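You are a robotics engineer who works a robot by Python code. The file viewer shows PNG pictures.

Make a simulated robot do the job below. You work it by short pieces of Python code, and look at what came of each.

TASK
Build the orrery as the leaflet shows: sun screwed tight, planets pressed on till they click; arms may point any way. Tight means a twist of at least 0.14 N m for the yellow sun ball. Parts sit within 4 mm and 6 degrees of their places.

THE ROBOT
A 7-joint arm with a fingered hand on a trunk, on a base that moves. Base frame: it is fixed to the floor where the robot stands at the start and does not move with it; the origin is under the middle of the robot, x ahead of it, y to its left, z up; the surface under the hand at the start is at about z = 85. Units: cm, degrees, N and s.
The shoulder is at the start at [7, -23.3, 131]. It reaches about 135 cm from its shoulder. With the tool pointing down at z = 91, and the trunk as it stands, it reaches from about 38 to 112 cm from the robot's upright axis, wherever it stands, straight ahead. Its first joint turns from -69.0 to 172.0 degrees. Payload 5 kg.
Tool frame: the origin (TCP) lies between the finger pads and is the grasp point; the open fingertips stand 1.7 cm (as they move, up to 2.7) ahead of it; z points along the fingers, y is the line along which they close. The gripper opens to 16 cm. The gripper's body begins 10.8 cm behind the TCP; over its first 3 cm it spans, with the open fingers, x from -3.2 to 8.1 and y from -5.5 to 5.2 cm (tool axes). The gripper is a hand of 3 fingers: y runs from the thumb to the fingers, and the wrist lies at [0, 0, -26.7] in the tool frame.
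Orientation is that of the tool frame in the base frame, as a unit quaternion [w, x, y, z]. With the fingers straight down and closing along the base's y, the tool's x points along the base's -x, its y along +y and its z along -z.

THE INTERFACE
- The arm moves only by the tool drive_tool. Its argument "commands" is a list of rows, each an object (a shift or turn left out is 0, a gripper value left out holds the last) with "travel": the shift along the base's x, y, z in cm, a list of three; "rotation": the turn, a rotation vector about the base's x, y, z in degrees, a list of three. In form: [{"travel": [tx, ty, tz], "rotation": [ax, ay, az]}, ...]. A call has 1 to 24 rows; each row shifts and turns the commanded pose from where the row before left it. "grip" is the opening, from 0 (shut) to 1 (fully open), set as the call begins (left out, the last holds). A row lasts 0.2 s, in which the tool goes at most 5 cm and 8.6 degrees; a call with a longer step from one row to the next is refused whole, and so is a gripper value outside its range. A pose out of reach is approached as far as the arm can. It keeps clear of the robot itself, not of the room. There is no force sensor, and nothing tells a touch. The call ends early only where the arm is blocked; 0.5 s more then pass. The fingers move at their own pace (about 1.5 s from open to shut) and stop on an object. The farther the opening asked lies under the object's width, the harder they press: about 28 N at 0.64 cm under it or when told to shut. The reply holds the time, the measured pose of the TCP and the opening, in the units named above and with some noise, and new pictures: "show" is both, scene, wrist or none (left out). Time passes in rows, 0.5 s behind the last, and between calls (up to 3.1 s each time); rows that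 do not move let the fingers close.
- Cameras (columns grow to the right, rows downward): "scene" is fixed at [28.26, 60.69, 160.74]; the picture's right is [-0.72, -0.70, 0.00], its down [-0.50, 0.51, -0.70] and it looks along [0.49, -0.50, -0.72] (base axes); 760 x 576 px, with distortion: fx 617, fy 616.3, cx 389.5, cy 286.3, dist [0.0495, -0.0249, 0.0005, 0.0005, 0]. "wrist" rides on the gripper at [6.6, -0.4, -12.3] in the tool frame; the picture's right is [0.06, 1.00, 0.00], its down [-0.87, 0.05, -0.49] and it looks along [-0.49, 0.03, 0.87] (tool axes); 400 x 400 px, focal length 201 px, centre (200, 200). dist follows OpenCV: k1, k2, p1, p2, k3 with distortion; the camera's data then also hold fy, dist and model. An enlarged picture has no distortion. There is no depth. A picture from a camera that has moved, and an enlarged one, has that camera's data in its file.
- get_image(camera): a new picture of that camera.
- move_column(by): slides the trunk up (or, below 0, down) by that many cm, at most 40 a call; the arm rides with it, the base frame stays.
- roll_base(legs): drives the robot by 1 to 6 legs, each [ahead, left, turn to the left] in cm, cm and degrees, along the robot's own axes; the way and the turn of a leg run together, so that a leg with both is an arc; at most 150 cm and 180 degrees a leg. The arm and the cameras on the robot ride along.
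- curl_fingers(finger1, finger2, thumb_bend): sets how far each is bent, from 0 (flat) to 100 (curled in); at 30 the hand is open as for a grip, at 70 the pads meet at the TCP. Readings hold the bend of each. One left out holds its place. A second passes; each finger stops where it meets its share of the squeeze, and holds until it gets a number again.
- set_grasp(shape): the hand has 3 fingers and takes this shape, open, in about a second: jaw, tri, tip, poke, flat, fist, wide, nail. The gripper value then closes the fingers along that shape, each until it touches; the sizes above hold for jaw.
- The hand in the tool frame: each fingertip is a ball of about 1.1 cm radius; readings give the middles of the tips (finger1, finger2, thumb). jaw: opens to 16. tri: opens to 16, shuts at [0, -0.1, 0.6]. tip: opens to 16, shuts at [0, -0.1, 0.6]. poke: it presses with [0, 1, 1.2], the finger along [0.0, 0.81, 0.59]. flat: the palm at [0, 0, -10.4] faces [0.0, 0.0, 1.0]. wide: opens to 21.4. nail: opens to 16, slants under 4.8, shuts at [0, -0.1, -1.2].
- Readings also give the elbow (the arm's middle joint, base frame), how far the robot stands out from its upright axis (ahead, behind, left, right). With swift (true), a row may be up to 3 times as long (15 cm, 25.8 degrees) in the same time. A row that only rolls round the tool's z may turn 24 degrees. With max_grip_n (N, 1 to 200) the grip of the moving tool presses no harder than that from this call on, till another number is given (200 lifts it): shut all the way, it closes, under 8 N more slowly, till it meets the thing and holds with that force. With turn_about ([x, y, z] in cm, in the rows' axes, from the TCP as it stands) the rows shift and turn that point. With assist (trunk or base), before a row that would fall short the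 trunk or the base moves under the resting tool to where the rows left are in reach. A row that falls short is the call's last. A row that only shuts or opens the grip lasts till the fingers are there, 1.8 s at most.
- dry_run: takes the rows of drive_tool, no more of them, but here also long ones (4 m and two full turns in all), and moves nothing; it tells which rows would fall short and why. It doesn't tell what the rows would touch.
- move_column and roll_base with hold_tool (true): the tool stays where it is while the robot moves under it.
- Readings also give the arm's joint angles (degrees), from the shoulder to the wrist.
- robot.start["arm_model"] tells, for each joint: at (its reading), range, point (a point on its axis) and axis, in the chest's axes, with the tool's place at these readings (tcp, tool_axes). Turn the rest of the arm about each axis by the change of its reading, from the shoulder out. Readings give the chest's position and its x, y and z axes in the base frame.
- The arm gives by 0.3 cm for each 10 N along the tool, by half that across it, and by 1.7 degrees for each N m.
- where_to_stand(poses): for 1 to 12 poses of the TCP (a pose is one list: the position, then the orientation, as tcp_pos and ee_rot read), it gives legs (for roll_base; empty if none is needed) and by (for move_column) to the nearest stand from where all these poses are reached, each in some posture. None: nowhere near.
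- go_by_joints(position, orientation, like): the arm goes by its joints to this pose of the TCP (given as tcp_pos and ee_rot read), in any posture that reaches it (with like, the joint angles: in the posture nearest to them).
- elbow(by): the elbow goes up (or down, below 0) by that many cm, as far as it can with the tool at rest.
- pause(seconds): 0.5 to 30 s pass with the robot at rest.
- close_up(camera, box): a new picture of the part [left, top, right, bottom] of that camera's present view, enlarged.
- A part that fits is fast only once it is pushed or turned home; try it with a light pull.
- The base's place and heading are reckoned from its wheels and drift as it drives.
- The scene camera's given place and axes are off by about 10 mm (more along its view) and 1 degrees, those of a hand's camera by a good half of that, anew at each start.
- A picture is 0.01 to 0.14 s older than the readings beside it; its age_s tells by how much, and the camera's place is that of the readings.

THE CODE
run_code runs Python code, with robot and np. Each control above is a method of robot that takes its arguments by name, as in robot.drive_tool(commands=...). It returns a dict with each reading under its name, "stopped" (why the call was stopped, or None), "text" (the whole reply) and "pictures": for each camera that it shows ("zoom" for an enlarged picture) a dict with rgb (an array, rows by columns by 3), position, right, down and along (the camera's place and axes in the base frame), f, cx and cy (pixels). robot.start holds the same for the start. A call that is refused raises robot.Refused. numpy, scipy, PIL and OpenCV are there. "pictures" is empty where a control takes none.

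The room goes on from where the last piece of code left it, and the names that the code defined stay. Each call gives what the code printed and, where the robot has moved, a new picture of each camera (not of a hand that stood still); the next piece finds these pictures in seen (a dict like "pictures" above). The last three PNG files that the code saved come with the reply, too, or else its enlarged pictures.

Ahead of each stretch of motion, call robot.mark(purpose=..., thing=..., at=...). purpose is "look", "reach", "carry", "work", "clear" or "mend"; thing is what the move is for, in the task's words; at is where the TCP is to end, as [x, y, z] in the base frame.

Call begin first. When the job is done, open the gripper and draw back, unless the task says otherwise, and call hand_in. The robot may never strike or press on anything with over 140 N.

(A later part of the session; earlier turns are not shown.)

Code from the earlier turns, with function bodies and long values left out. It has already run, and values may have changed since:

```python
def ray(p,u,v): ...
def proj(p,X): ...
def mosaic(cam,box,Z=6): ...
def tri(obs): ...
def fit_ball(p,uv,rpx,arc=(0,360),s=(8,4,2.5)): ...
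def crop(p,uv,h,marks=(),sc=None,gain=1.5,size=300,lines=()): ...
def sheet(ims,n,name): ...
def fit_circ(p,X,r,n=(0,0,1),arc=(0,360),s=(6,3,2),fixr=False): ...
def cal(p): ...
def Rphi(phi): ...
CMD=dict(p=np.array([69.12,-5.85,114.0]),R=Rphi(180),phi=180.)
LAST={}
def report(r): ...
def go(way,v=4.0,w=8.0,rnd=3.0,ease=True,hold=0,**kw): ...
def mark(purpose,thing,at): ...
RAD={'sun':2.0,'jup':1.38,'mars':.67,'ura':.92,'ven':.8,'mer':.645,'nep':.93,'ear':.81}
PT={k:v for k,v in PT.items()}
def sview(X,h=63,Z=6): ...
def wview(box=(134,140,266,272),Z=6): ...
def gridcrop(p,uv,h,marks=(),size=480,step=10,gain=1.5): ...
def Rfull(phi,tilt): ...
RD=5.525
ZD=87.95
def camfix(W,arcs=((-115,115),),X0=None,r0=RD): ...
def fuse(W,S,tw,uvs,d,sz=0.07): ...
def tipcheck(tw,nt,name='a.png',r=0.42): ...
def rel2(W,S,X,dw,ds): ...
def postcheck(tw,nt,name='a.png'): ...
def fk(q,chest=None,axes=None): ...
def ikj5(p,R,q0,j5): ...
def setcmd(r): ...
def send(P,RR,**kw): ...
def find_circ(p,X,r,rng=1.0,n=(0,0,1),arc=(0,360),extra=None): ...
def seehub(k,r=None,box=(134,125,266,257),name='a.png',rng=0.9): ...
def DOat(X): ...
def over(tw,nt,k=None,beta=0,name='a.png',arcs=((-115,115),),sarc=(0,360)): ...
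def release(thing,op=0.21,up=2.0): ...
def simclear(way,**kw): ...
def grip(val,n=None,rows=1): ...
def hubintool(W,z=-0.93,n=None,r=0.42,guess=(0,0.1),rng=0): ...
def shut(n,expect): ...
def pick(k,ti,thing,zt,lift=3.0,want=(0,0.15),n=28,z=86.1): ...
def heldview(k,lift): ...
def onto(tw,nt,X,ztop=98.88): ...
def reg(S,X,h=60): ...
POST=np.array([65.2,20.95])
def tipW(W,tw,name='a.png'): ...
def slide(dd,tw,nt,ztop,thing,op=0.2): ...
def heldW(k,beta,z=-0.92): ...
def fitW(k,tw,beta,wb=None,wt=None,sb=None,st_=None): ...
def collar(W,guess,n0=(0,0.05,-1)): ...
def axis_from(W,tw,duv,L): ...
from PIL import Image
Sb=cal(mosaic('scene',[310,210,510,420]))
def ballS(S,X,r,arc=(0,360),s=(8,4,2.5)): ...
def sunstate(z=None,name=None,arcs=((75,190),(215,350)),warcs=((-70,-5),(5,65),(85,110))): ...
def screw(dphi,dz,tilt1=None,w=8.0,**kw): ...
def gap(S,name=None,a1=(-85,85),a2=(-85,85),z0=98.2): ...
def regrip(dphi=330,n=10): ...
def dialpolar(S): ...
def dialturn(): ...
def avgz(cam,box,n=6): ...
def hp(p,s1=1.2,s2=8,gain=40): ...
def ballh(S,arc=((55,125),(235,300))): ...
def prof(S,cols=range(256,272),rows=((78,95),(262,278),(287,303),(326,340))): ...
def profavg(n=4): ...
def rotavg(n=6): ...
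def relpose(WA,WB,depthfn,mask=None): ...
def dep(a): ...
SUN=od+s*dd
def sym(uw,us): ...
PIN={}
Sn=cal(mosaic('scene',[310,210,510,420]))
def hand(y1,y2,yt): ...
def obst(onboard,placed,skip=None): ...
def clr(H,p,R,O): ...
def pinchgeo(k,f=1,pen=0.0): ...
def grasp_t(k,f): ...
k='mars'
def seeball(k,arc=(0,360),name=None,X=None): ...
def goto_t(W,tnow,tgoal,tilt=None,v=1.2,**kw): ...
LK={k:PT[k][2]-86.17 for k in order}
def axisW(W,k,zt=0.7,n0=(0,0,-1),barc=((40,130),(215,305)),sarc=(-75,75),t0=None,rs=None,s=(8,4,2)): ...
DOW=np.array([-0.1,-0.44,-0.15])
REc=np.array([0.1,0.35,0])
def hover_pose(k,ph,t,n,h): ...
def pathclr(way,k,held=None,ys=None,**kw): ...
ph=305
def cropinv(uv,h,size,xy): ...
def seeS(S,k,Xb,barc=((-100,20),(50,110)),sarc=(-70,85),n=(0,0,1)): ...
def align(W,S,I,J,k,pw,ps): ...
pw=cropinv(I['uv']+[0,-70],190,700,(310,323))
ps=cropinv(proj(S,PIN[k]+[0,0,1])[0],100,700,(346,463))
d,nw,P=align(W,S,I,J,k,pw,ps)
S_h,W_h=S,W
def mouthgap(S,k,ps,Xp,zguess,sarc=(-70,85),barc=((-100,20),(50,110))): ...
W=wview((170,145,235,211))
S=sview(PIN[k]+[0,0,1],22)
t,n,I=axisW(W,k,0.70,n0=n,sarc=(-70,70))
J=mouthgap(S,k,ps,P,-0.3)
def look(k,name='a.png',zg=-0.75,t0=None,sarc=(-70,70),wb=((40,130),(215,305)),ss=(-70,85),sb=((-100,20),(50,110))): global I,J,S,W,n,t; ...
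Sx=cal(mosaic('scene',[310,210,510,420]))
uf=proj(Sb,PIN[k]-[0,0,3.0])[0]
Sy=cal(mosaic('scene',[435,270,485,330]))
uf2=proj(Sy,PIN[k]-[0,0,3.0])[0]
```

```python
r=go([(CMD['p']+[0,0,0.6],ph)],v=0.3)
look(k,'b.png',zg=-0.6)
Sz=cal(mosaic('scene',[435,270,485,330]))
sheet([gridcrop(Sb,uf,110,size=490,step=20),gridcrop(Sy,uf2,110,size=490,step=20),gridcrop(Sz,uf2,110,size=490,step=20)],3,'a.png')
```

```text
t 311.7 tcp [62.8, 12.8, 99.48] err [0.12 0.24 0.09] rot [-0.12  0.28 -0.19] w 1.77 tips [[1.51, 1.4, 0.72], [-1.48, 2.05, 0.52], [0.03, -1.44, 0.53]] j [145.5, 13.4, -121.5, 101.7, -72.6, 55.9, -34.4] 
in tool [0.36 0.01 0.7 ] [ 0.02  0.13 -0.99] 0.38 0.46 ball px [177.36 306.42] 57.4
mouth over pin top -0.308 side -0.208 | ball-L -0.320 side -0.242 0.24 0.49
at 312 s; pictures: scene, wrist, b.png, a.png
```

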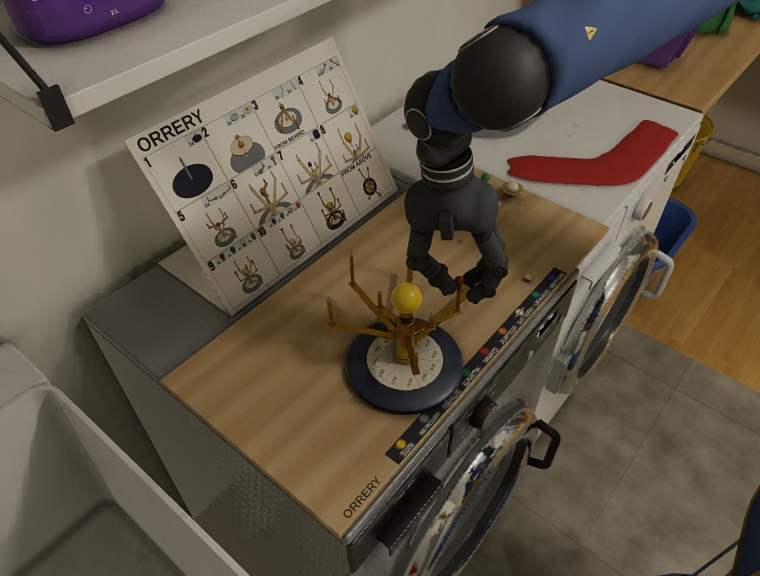

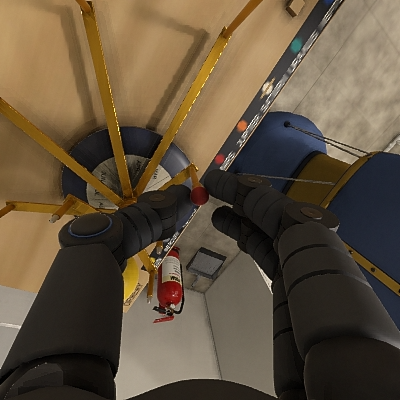

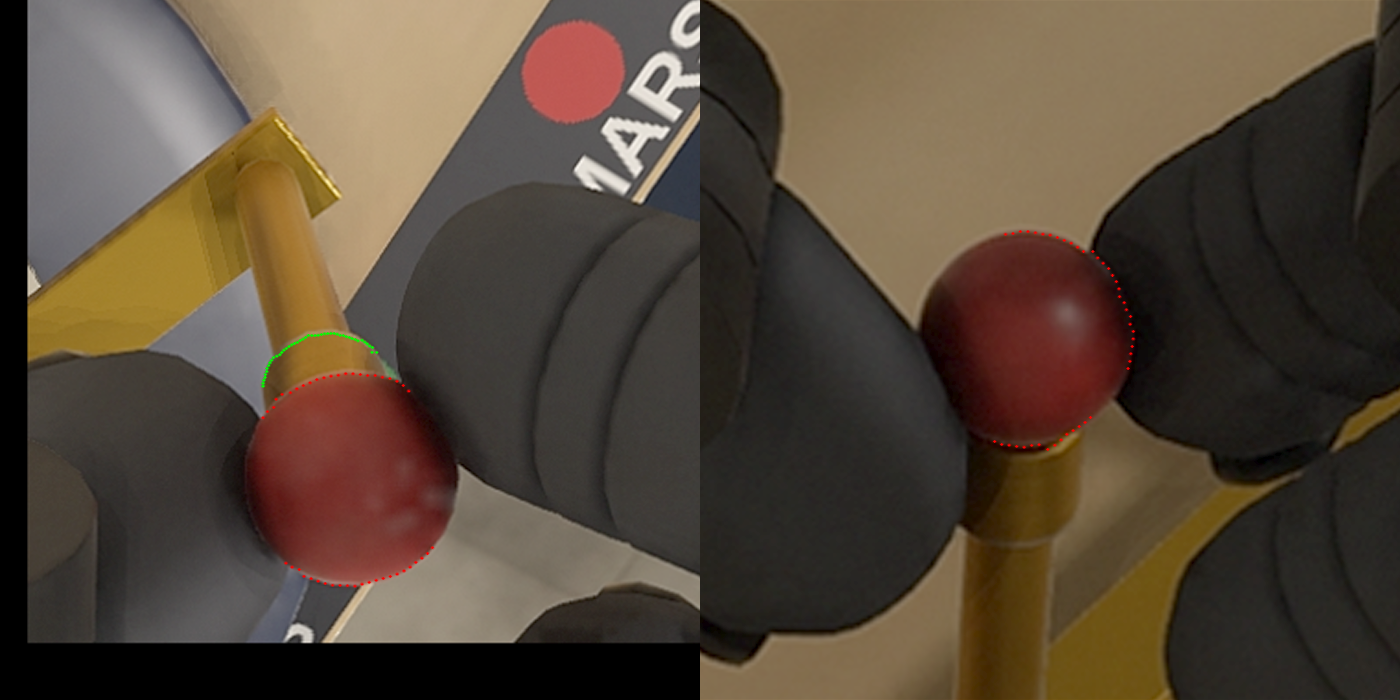

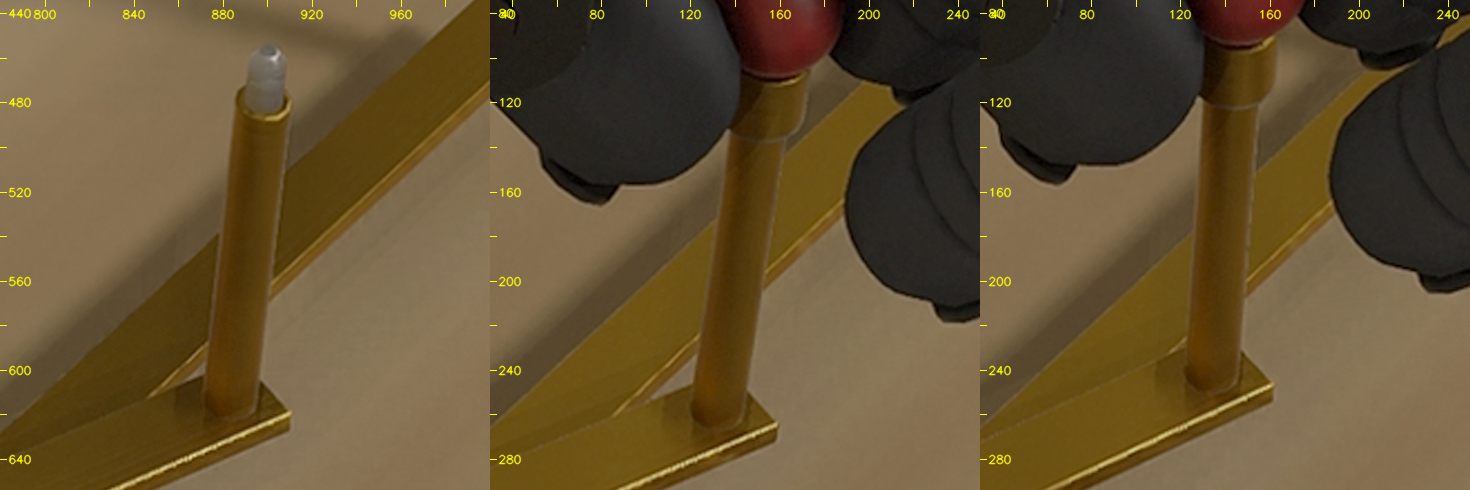

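```python
cw0=cropinv(np.array([188.,284.])+[0,-70],190,700,(270,115));cw1=cropinv(I['uv']+[0,-70],190,700,(305,150))
sheet([gridcrop(W_h,cw0+[-5,15],50,size=490),gridcrop(W,cw1+[-5,15],50,size=490),gridcrop(W_h,pw+[-5,-10],40,size=490),
       gridcrop(Sn,(897,620),30,size=490),gridcrop(Sz,(147,243),30,size=490),gridcrop(S_h,ps+[0,14],30,size=490)],3,'a.png')
print(cw0+[-5,15],cw1+[-5,15],pw+[-5,-10],ps+[0,14])
```

```text
[139.84 101.7 ] [147.84 142.7 ] [161.56 188.61] [135.   149.43]
at 312 s; pictures: a.png
```

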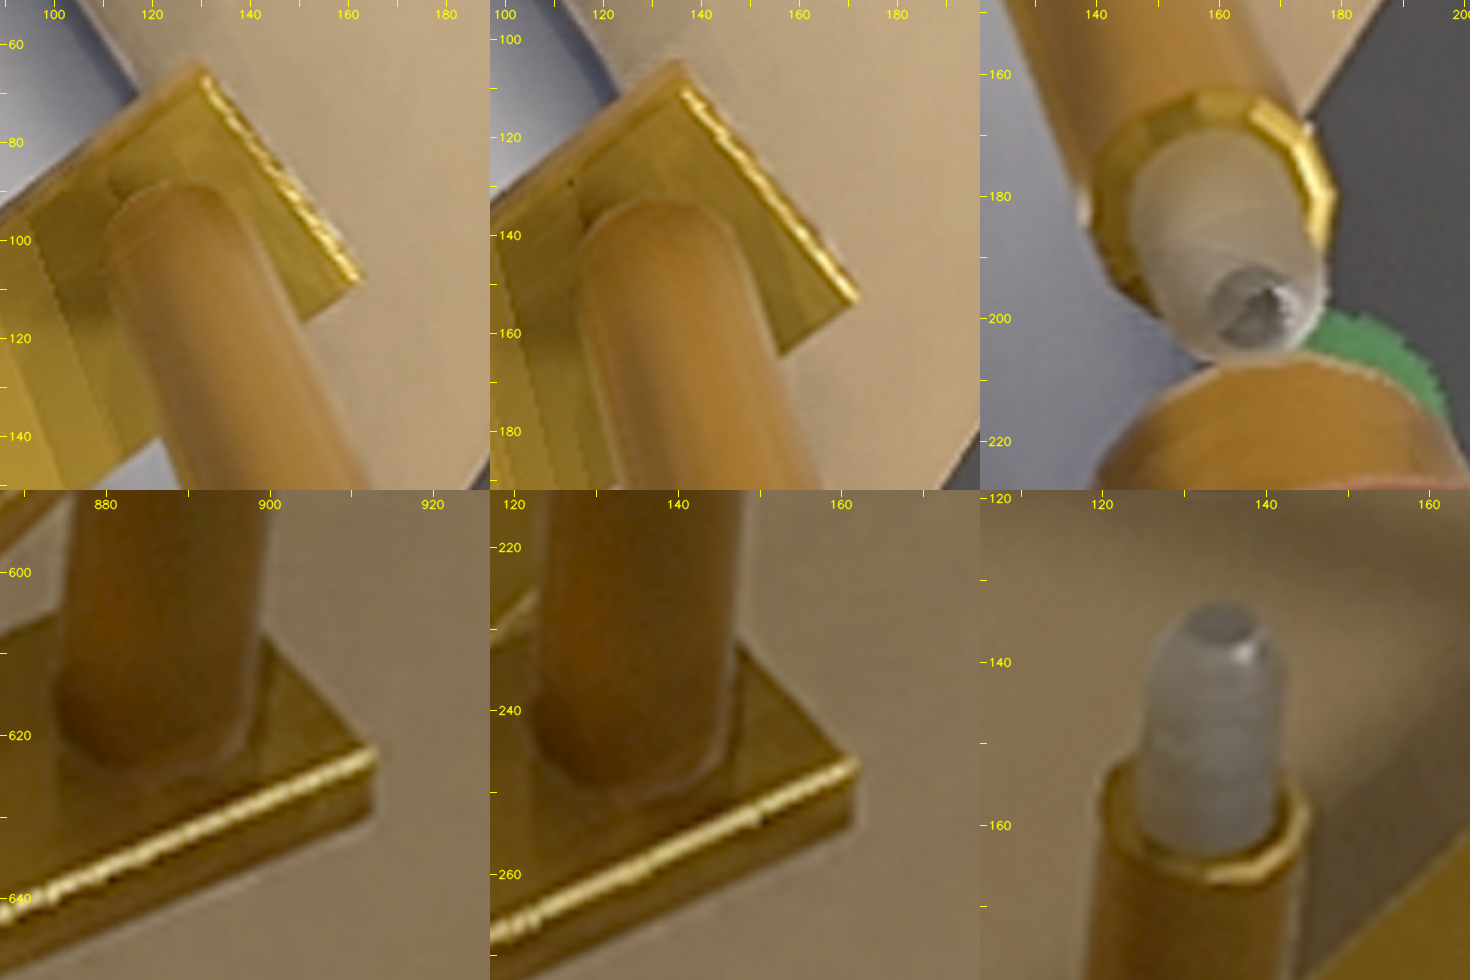

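```python
def anchor(W,uw,S,us,X):
    Wc=dict(W);a,d=ray(S,*us);P0=a+d*((X-a)@d);b,e=ray(W,*uw);Q=b+e*((P0-b)@e);Wc['position']=W['position']+P0-Q;return Wc
Wc=anchor(W_h,pw,S_h,ps,P)
A0,r0=tri([(Wc,(162.9,107.9)),(Sn,(912.8,622.2))]);Sh0,r1=tri([(Wc,(159.0,180.7)),(S_h,(132.3,157.9))]);P0,_=tri([(Wc,pw),(S_h,ps)])
print(A0,Sh0,P0,r0,r1,'corner-shoulder',np.linalg.norm(Sh0-A0).round(3),'tip',np.linalg.norm(P0-Sh0).round(3))
Wd=dict(W);Wd['position']=W['position']+(Wc['position']-W_h['position'])
A1,r0=tri([(Wd,(172.1,152.6)),(Sz,(161.8,246.4))]);M1,r1=tri([(Wd,I['uvm']),(S,J['uvm'])]);B1,r2=tri([(Wd,I['uv']),(S,J['uv'])])
print(A1,M1,B1,r0,r1,r2,'corner-mouth',np.linalg.norm(M1-A1).round(3),'corner-ball-L',(np.linalg.norm(B1-A1)-LK[k]).round(3))
print(np.degrees(np.arctan2(np.linalg.norm(np.cross(M1-A1,Sh0-A0)),(M1-A1)@(Sh0-A0))))
```

```text
[62.3  12.14 92.92] [63.06 12.26 97.37] [63.07 12.24 98.11] [0.0, 0.0] [0.002, 0.002] corner-shoulder 4.515 tip 0.739
[62.4  12.18 93.44] [63.17 12.51 97.96] [63.2  12.52 99.4 ] [0.031, 0.031] [0.03, 0.03] [0.031, 0.031] corner-mouth 4.595 corner-ball-L 4.557
2.683013928682926
at 312 s; pictures: none, as the robot has not moved
```

```python
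mark('work','red planet (Mars)',CMD['p'])
r=robot.curl_fingers(finger1=65,thumb_bend=65);report(r)
W=wview((170,145,235,211));S=sview(PIN[k]+[0,0,1],22);Sr=cal(mosaic('scene',[435,255,485,330]))
t,n,I=axisW(W,k,0.85,n0=n,sarc=(-80,80),t0=(0.6,0.1,0.85),barc=(0,360));print('in tool',t,n,I['e'],I['es'])
J=mouthgap(S,k,ps,P,-0.7,sarc=(-80,85),barc=((-170,20),(50,130)))
sheet([crop(W,I['uv']+[0,-70],190,[I['E'],I['Es']],size=490),crop(S,ps,100,[J['E'],J['Es']],size=490),gridcrop(Sr,(147,333),30,size=490)],3,'a.png')
```

```text
t 312.9 tcp [62.8, 12.8, 99.48] err [0.12 0.24 0.09] rot [-0.12  0.28 -0.19] w 3.07 tips [[1.48, 2.01, 0.64], [-1.48, 2.05, 0.52], [0.0, -2.31, 0.55]] j [145.5, 13.4, -121.5, 101.7, -72.6, 55.9, -34.4] 
in tool [0.7  0.06 0.85] [ 0.04  0.15 -0.99] 0.43 0.18
mouth over pin top -0.511 side -0.138 | ball-L -0.508 side -0.126 0.33 0.27
at 313 s; pictures: scene, wrist, a.png
```

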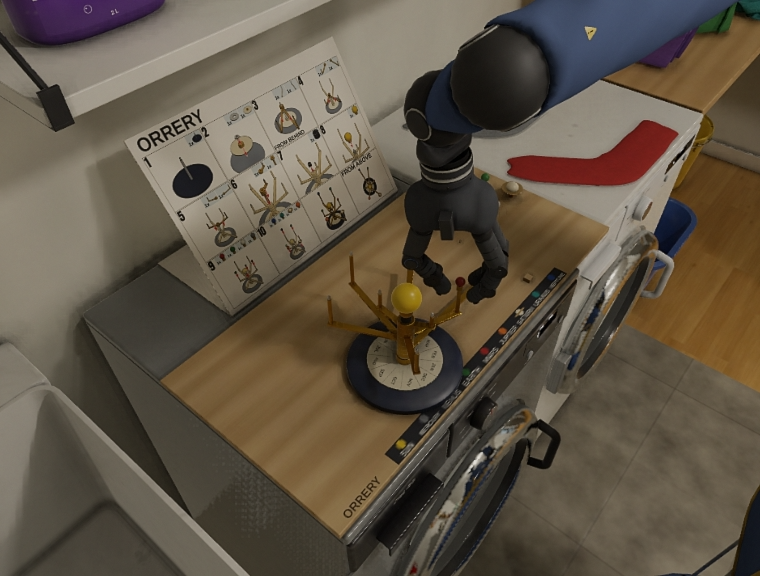

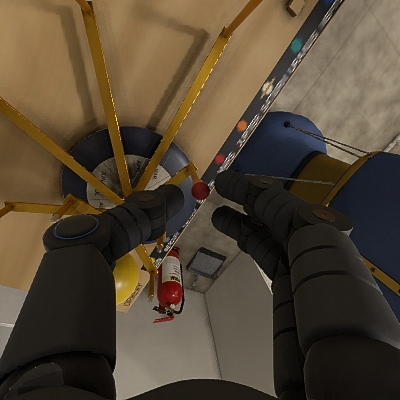

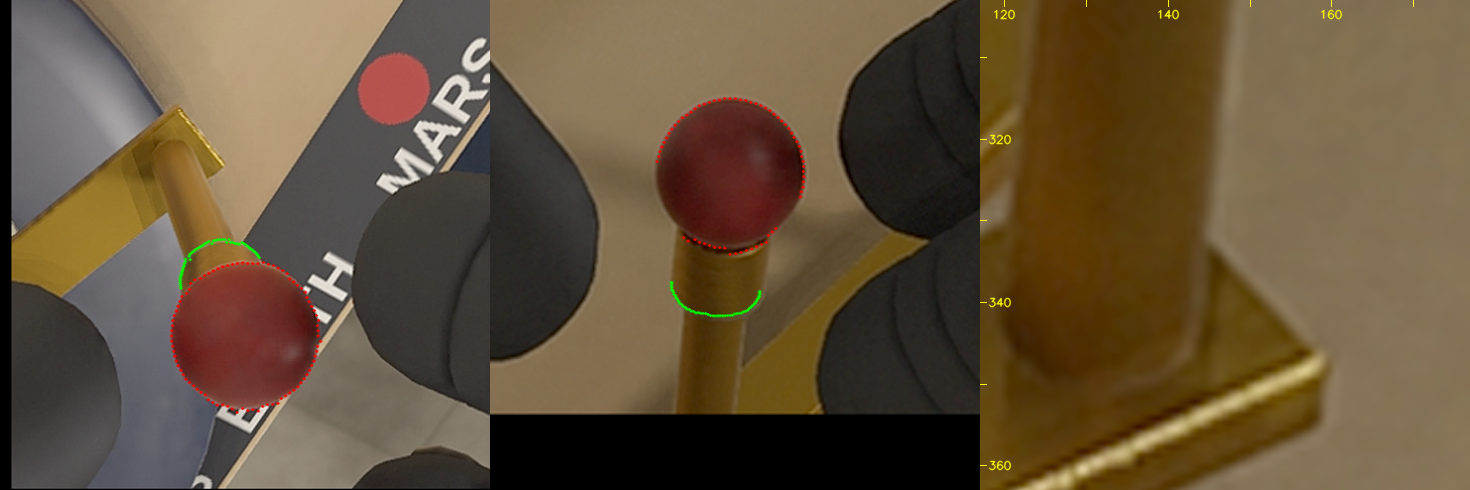

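```python
def ballcorner(Sr,c,k,Xb):
    uv,al,E,e=ballS(Sr,Xb,RAD[k],arc=((-150,-30),(60,120)),s=(10,5,2.5));print('ball-corner px',(uv-np.array(c)).round(1),e);return uv
ub0=ballcorner(Sr,(159.5,346.7),k,P+[0.1,0.1,-0.55+LK[k]]);W_r,S_r,I_r,J_r=W,S,I,J
r=go([(CMD['p']+[0,0,1.2],ph)],v=0.7)
r=robot.curl_fingers(finger1=71.5,thumb_bend=71.5);report(r)
r=go([(CMD['p']-[0,0,0.8],ph)],v=0.25)
W=wview((170,145,235,211));Sr2=cal(mosaic('scene',[435,255,485,330]))
sheet([crop(W,(190,210),190,size=490),crop(Sr,(150,240),150,size=490),crop(Sr2,(150,240),150,size=490)],3,'a.png')
```

```text
ball-corner px [  -8.5 -185.3] 0.44429696426162124
t 314.2 tcp [62.69, 12.69, 100.66] err [0.01 0.13 0.07] rot [-0.12  0.28 -0.19] w 3.0 tips [[1.48, 2.01, 0.64], [-1.48, 2.05, 0.52], [-0.06, -2.22, 0.5]] j [147.4, 12.6, -123.3, 101.1, -71.4, 57.8, -35.1] 
t 315.1 tcp [62.72, 12.7, 100.68] err [0.04 0.14 0.09] rot [-0.12  0.28 -0.19] w 1.09 tips [[1.49, 1.02, 0.46], [-1.48, 2.05, 0.52], [0.0, -1.11, 0.44]] j [147.4, 12.7, -123.2, 101.1, -71.4, 57.8, -35.1] 
t 316.6 tcp [62.81, 12.6, 100.07] err [0.13 0.04 0.28] rot [-0.13  0.28 -0.35] w 0.96 tips [[1.46, 0.98, 0.61], [-1.48, 2.05, 0.52], [-0.01, -1.0, 0.39]] j [146.9, 12.8, -123.1, 101.6, -71.3, 57.2, -34.5]
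at 318 s; pictures: scene, wrist, a.png
```

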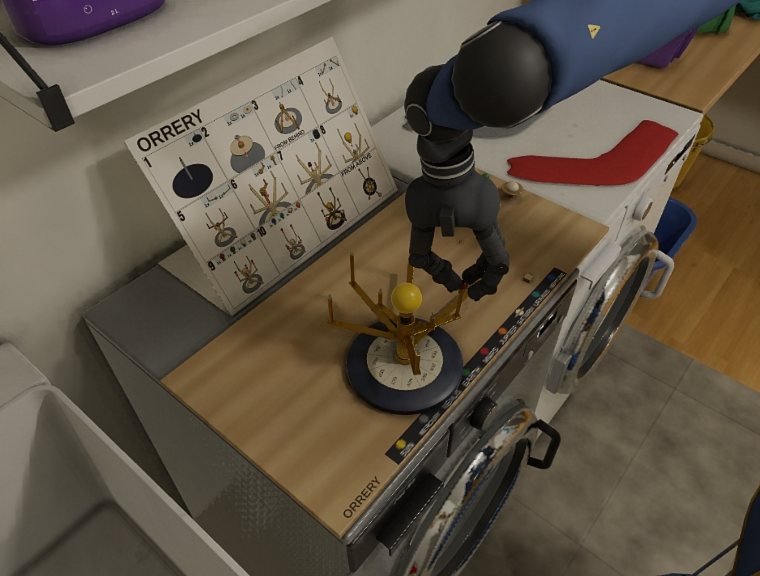

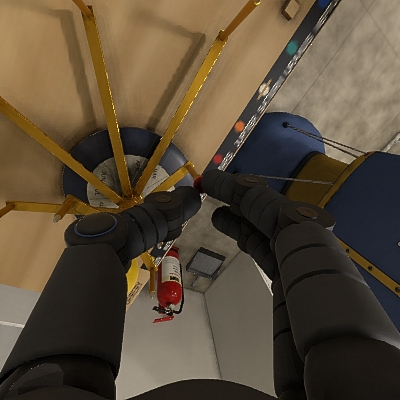

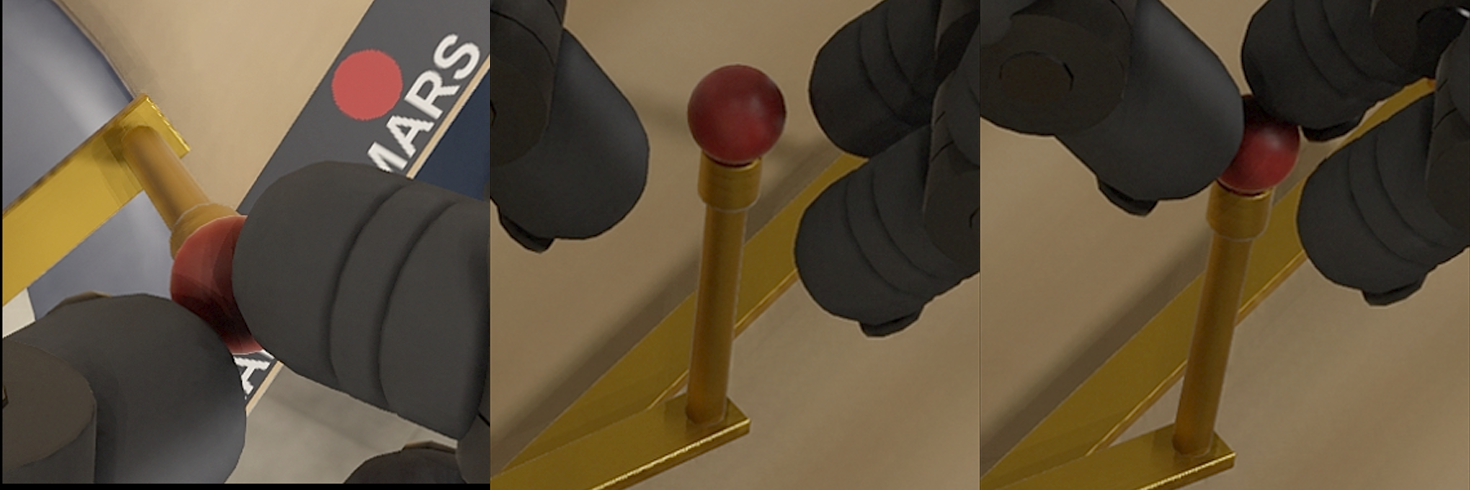

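```python
Sx2=cal(mosaic('scene',[310,210,510,420]))
for nm,im in(('before',Sx),('now',Sx2)):
    uv,al,E,e=ballS(im,SUN,2.0);Xd,rd,Ed,ed=fit_circ(im,np.r_[POST,ZD],RD,arc=(-110,110));print(nm,uv,e,Xd,rd)
a=Sx['rgb'].mean(2);b=Sx2['rgb'].mean(2)
Image.fromarray(np.clip(np.dstack([a,b,b])*1.6,0,255).astype(np.uint8)).save('a.png')
W2=wview((170,145,235,211));Sr3=cal(mosaic('scene',[435,255,485,330]))
sheet([gridcrop(Sr3,(147,350),30,size=490),gridcrop(Sr3,(160,220),40,size=490),gridcrop(Sr,(147,200),40,size=490)],3,'b.png')
```

```text
before [578.49 528.59] 0.2496286745519427 [65.2  20.95 87.95] 5.521632028582211
now [578.4  528.59] 0.21450073082777976 [65.2  20.96 87.95] 5.521753360714967
at 320 s; pictures: a.png, b.png
```

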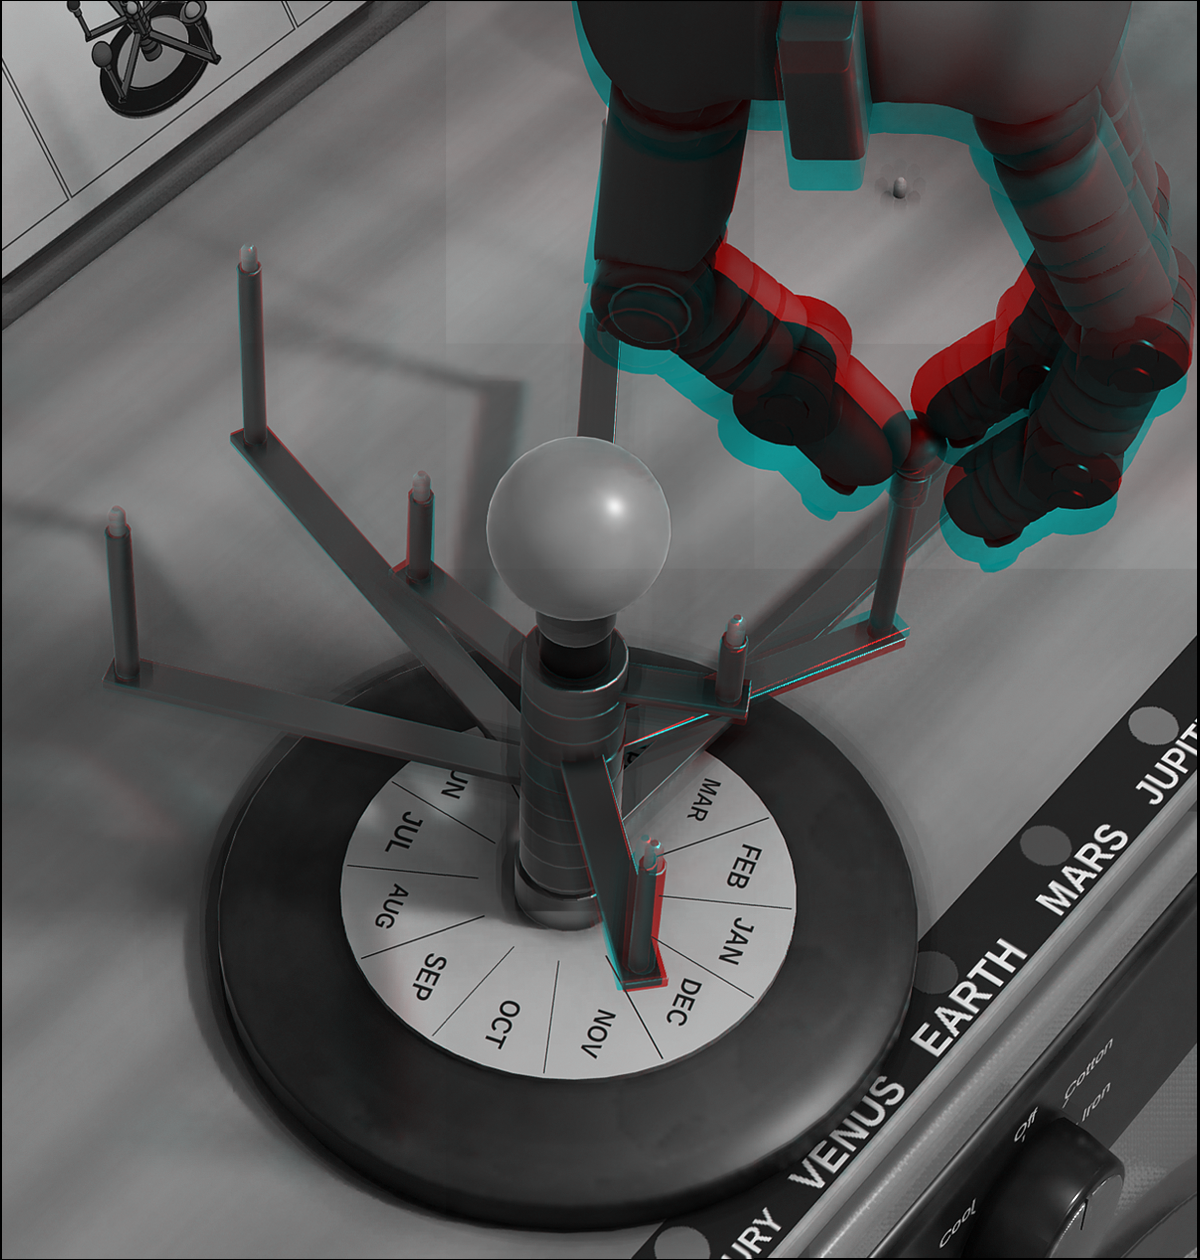

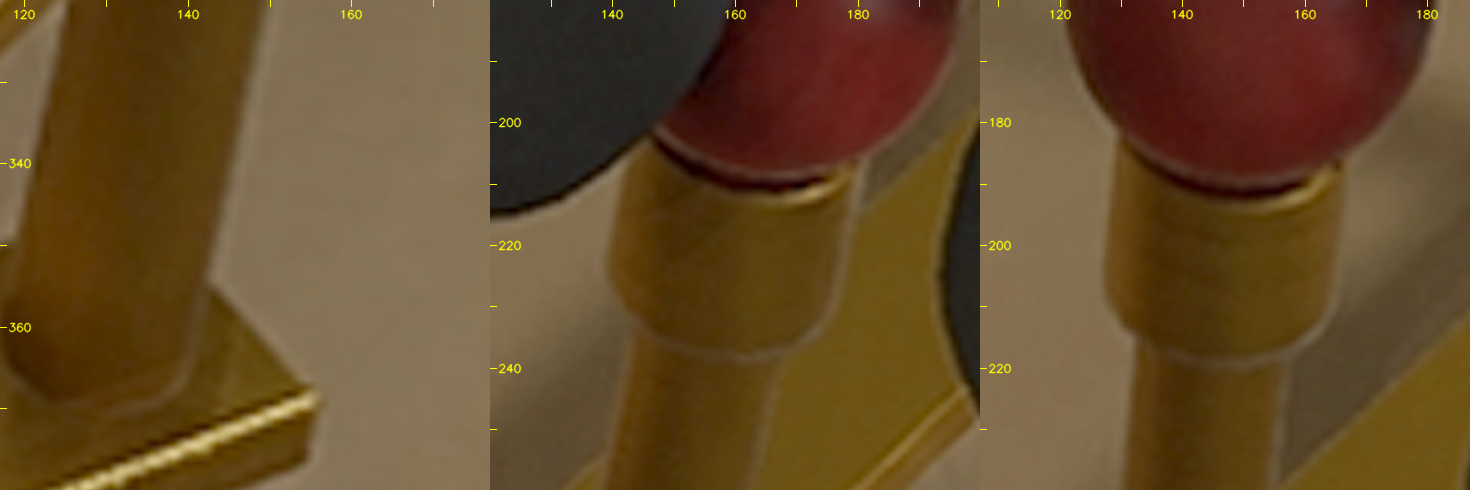

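```python
W2p,Sr3p=W2,Sr3
mark('clear','red planet (Mars)',CMD['p']+[0,0,2.5])
r=go([(CMD['p']+[0,0,0.9],ph),(CMD['p']+[0,0,2.4],ph)],v=0.45)
Sr4=cal(mosaic('scene',[435,255,485,330]));W=wview((160,125,235,200))
sheet([gridcrop(Sr4,(147,340),30,size=490),gridcrop(Sr4,(150,200),40,size=490),gridcrop(Sr,(147,200),40,size=490),gridcrop(Sr,(147,340),30,size=490),crop(W,(225,225),200,size=490),crop(W2p,(190,210),190,size=490)],3,'b.png')
```

```text
t 321.4 tcp [62.83, 12.98, 102.28] err [0.15 0.42 0.09] rot [-0.07  0.13 -0.19] w 0.73 tips [[1.46, 0.75, 0.51], [-1.48, 2.05, 0.52], [-0.01, -1.0, 0.39]] j [148.5, 12.0, -123.6, 99.8, -72.7, 59.3, -36.9]
at 321 s; pictures: scene, wrist, b.png
```

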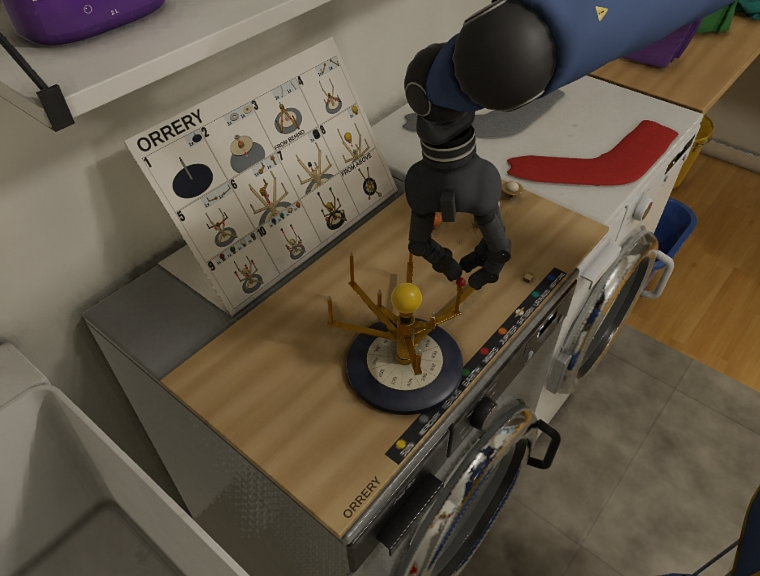

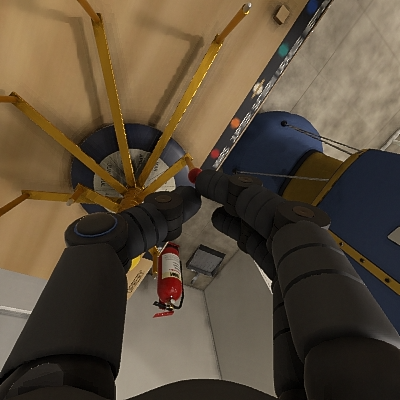

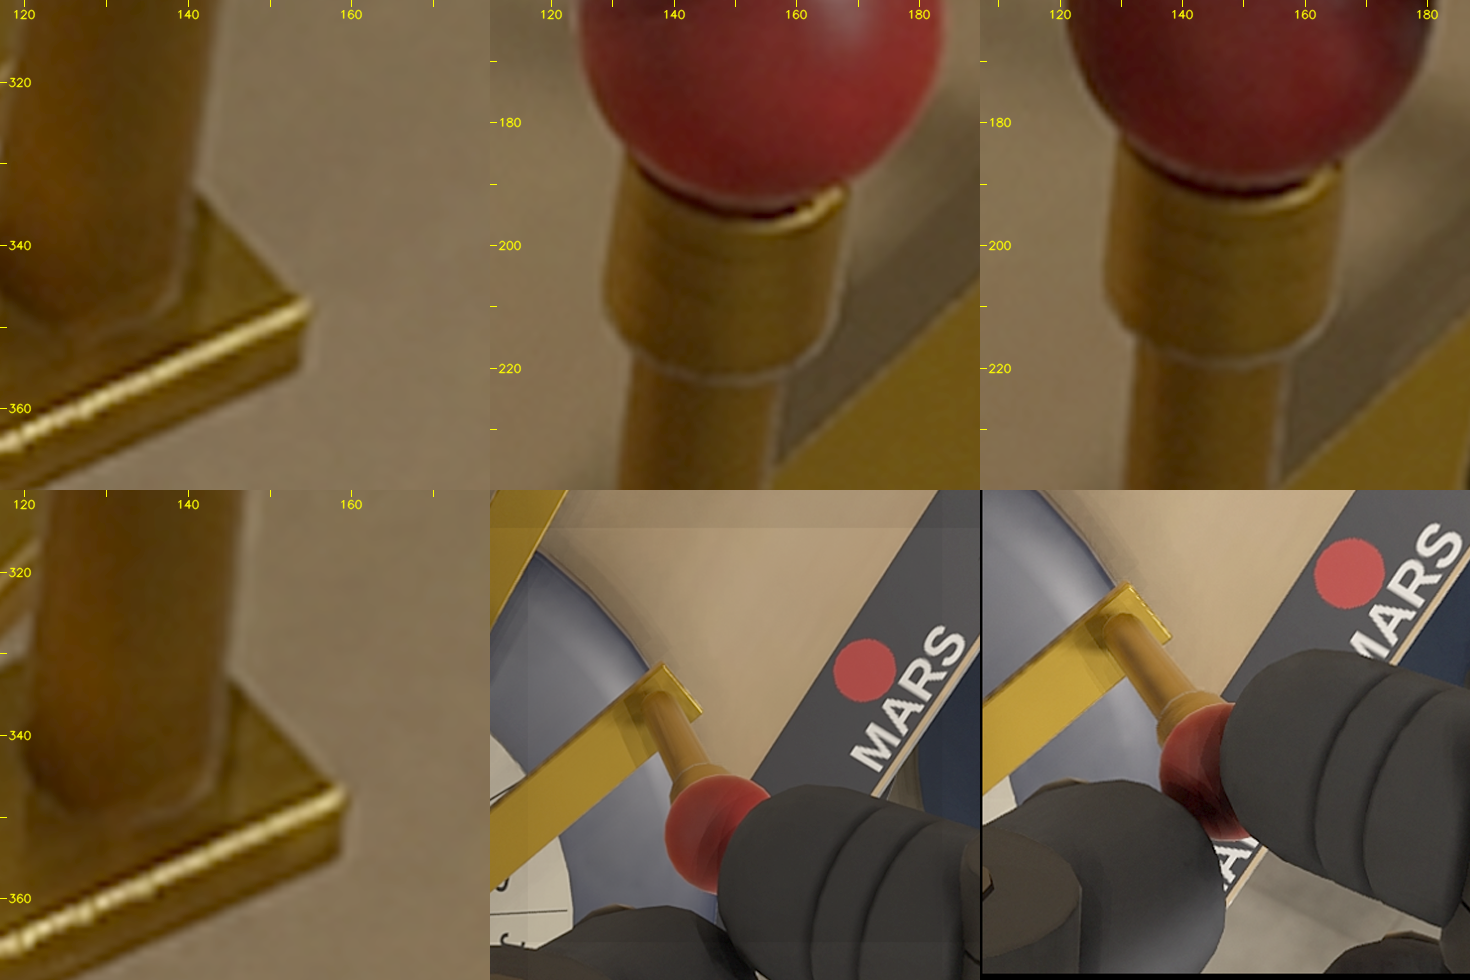

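```python
cA=cropinv((225,225),200,490,(702-490,712-490));cB=cropinv(I_r['uv']+[0,-70],190,490,(224,164))
sheet([gridcrop(W,cA,25,size=490,step=5),gridcrop(W_r,cB,25,size=490,step=5),gridcrop(W_h,(162.9,107.9),25,size=490,step=5)],3,'a.png');print(cA,cB)
uvb,al,E,e=fit_ball(W,cropinv((225,225),200,490,(724-490,835-490)),47,arc=(110,310),s=(8,4,2));print(uvb,al*W['f'],e)
ub1,al,E1,e=ballS(Sr4,P+[0.1,0.1,-0.6+LK[k]],RAD[k],arc=((-200,-150),(-10,30),(60,120)),s=(6,4,2.5));print(ub1,al*Sr4['f'],e)
sheet([crop(W,uvb,70,[E],size=490),crop(Sr4,ub1,50,[E1],size=490),crop(Sr,ub0,50,size=490)],3,'b.png')
```

```text
[198.47 206.63] [167.1  143.57]
[215.9  306.63] 47.499282563407895 0.2535437460020802
[154.07 164.39] 29.194339844787233 0.292089511101965
at 321 s; pictures: a.png, b.png
```

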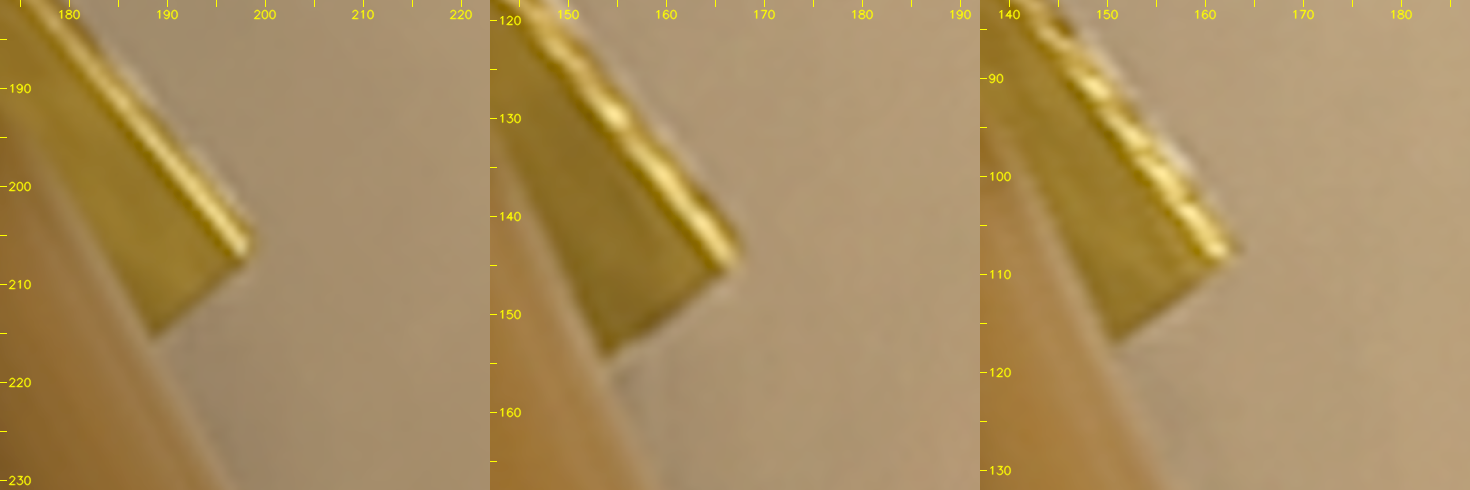

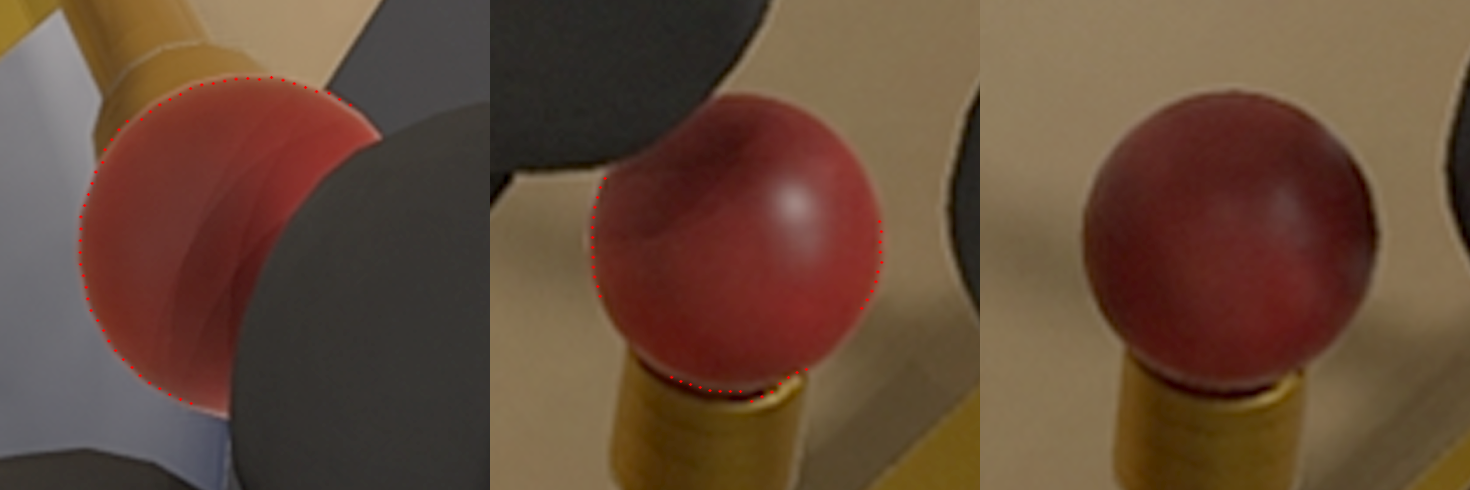

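```python
def dist2(W,S,aw,as_,bw,bs,X):
    Wc=anchor(W,bw,S,bs,X);A,r0=tri([(Wc,aw),(S,as_)]);B,r1=tri([(Wc,bw),(S,bs)]);return B-A,r0[0]
for nm,a in(('shoulder',(W_h,None)),('before',(W_r,Sr,(167.3,144.8),(159.5,346.7),I_r['uv'],ub0)),('after',(W,Sr4,(198.7,206.6),(154.8,347.3),uvb,ub1))):
    if a[1] is None: print(nm,(Sh0-A0+[0,0,LK[k]]).round(3),np.linalg.norm(Sh0-A0+(Sh0-A0)*0+[0,0,LK[k]]).round(3));continue
    v,rr=dist2(*a,P+[0,0.1,0.75]);print(nm,v.round(3),np.linalg.norm(v).round(3),rr)
```

```text
shoulder [0.76 0.12 5.91] 5.962
before [0.8  0.11 5.91] 5.969 0.005
after [0.6  0.07 5.95] 5.982 0.002
at 321 s; pictures: none, as the robot has not moved
```

```python
placed=['mars'];PIN['mars']=np.array([63.15,12.35,98.15])
NAME=dict(mars='red planet (Mars)',ear='green planet (Earth)',ven='white planet (Venus)',mer='grey planet (Mercury)',nep='blue planet (Neptune)',ura='teal planet (Uranus)',sat='ringed planet (Saturn)',jup='orange planet (Jupiter)')
def goal_t(k,f):
    t,yf,yt=pinchgeo(k,f);return np.array([t[0]-0.06,0.0,0.70]),yf
def approach(k,f,ph,mid,gap=0.62,dry=False):
    tg,yf=goal_t(k,f);op=(2*(yf+gap)-2.2)/16
    pg=PT[k]+DOW-Rphi(ph)@tg;tl=-REc
    way=list(mid)+[(pg+[0,0,6],ph,tl),(pg+[0,0,2.2],ph,tl)]
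    yo=yf+gap;c=pathclr(way,k,ys=(yo,yo,-yo-.1),v=4,rnd=2.5);s=simclear(way,v=4,rnd=2.5)
    if dry or c<0.5 or s<2.2: print('not moved');return
    mark('reach',NAME[k],pg);go(way,v=4,rnd=2.5,grip=round(op,3),max_grip_n=25)
    return seeball(k,name='a.png')
k='ear';f=2;ph=345;p=CMD['p'].copy()
out=approach(k,f,ph,[(p+[1.2,-2,1.6],308,CMD['tilt']*0.8),([73,-5,103],325,[0,0,0]),([81.5,-17.5,99],342)])
```

```text
clearance [ 1.9  3.   4.3  4.   4.1  5.6  8.4 10.9  9.8  8.2  6.1  4.4  2.7  2.1]
shelf room min 6.23 end 7.93 [ 145.   36. -147.   95.  -69.   40. -108.]
t 325.2 tcp [85.12, -22.12, 90.63] err [ 0.03 -0.03  0.1 ] rot [-0.03  0.25 -0.4 ] w 2.32 tips [[1.5, 2.14, 0.62], [-1.54, 2.23, 0.61], [0.03, -2.47, 0.52]] j [144.0, 37.0, -143.7, 94.5, -72.5, 38.5, -108.3] 
ear in tool by z [-0.95 -0.13  2.95] by size [-0.77 -0.14  2.62] e 0.2
at 325 s; pictures: scene, wrist, a.png
```

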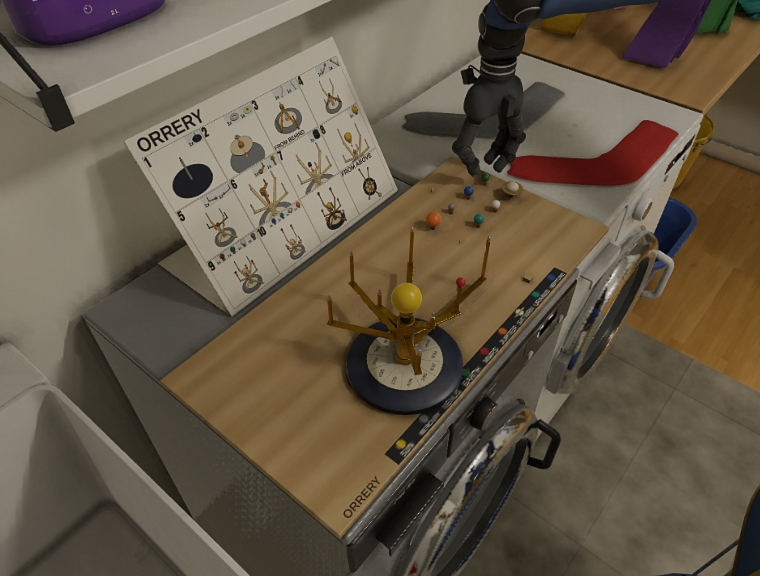

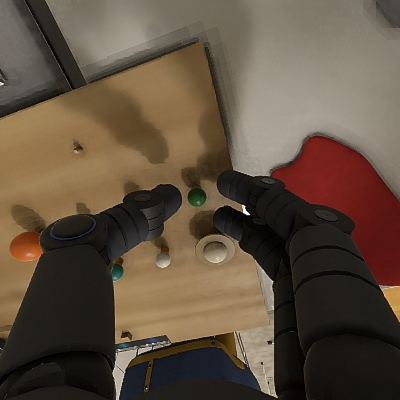

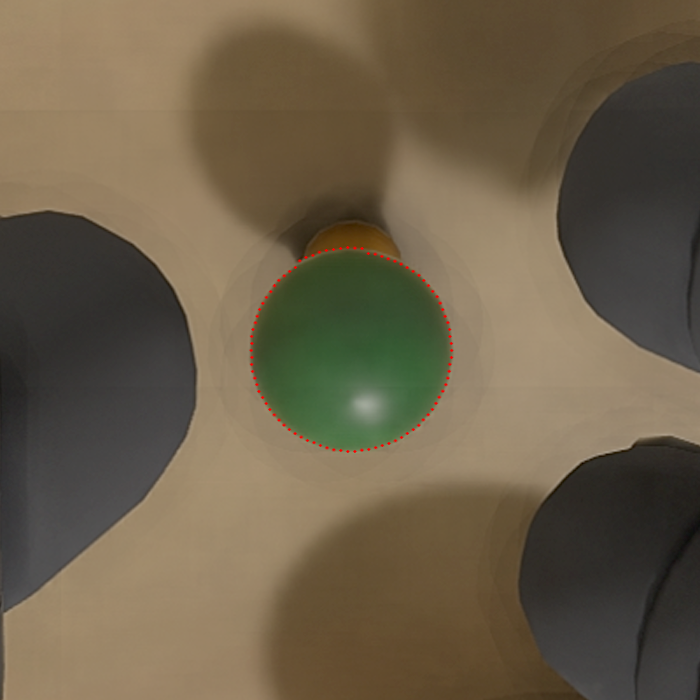

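```python
def descend(k,f,out,zt=0.70):
    global W,S,Wg0
    W,tz,ts,uv=out;ft=np.array(LAST['fingertips']);tg,_=goal_t(k,f);tg[1]=(ft[f-1,1]+ft[2,1])/2+0.09;tg[2]=zt
    goto_t(W,0.85*tz+0.15*ts,tg)
    W,tz,ts,uv=seeball(k);Wg0=W
    S=sview(PT[k],25);sheet([crop(W,uv,220,size=700),crop(S,proj(S,PT[k])[0],110,size=700)],2,'a.png');print('goal',tg);return tz
tz=descend(k,f,out)
```

```text
move [-0.05  0.12 -2.2 ]
t 326.3 tcp [85.06, -21.73, 88.45] err [0.02 0.24 0.12] rot [-0.03  0.25 -0.4 ] w 2.32 tips [[1.5, 2.14, 0.62], [-1.54, 2.23, 0.61], [0.03, -2.47, 0.52]] j [142.7, 37.7, -143.3, 95.6, -71.4, 36.9, -106.9] 
ear in tool by z [-0.82  0.07  0.8 ] by size [-0.65  0.06  0.53] e 0.39
goal [-0.84 -0.03  0.7 ]
at 326 s; pictures: scene, wrist, a.png
```

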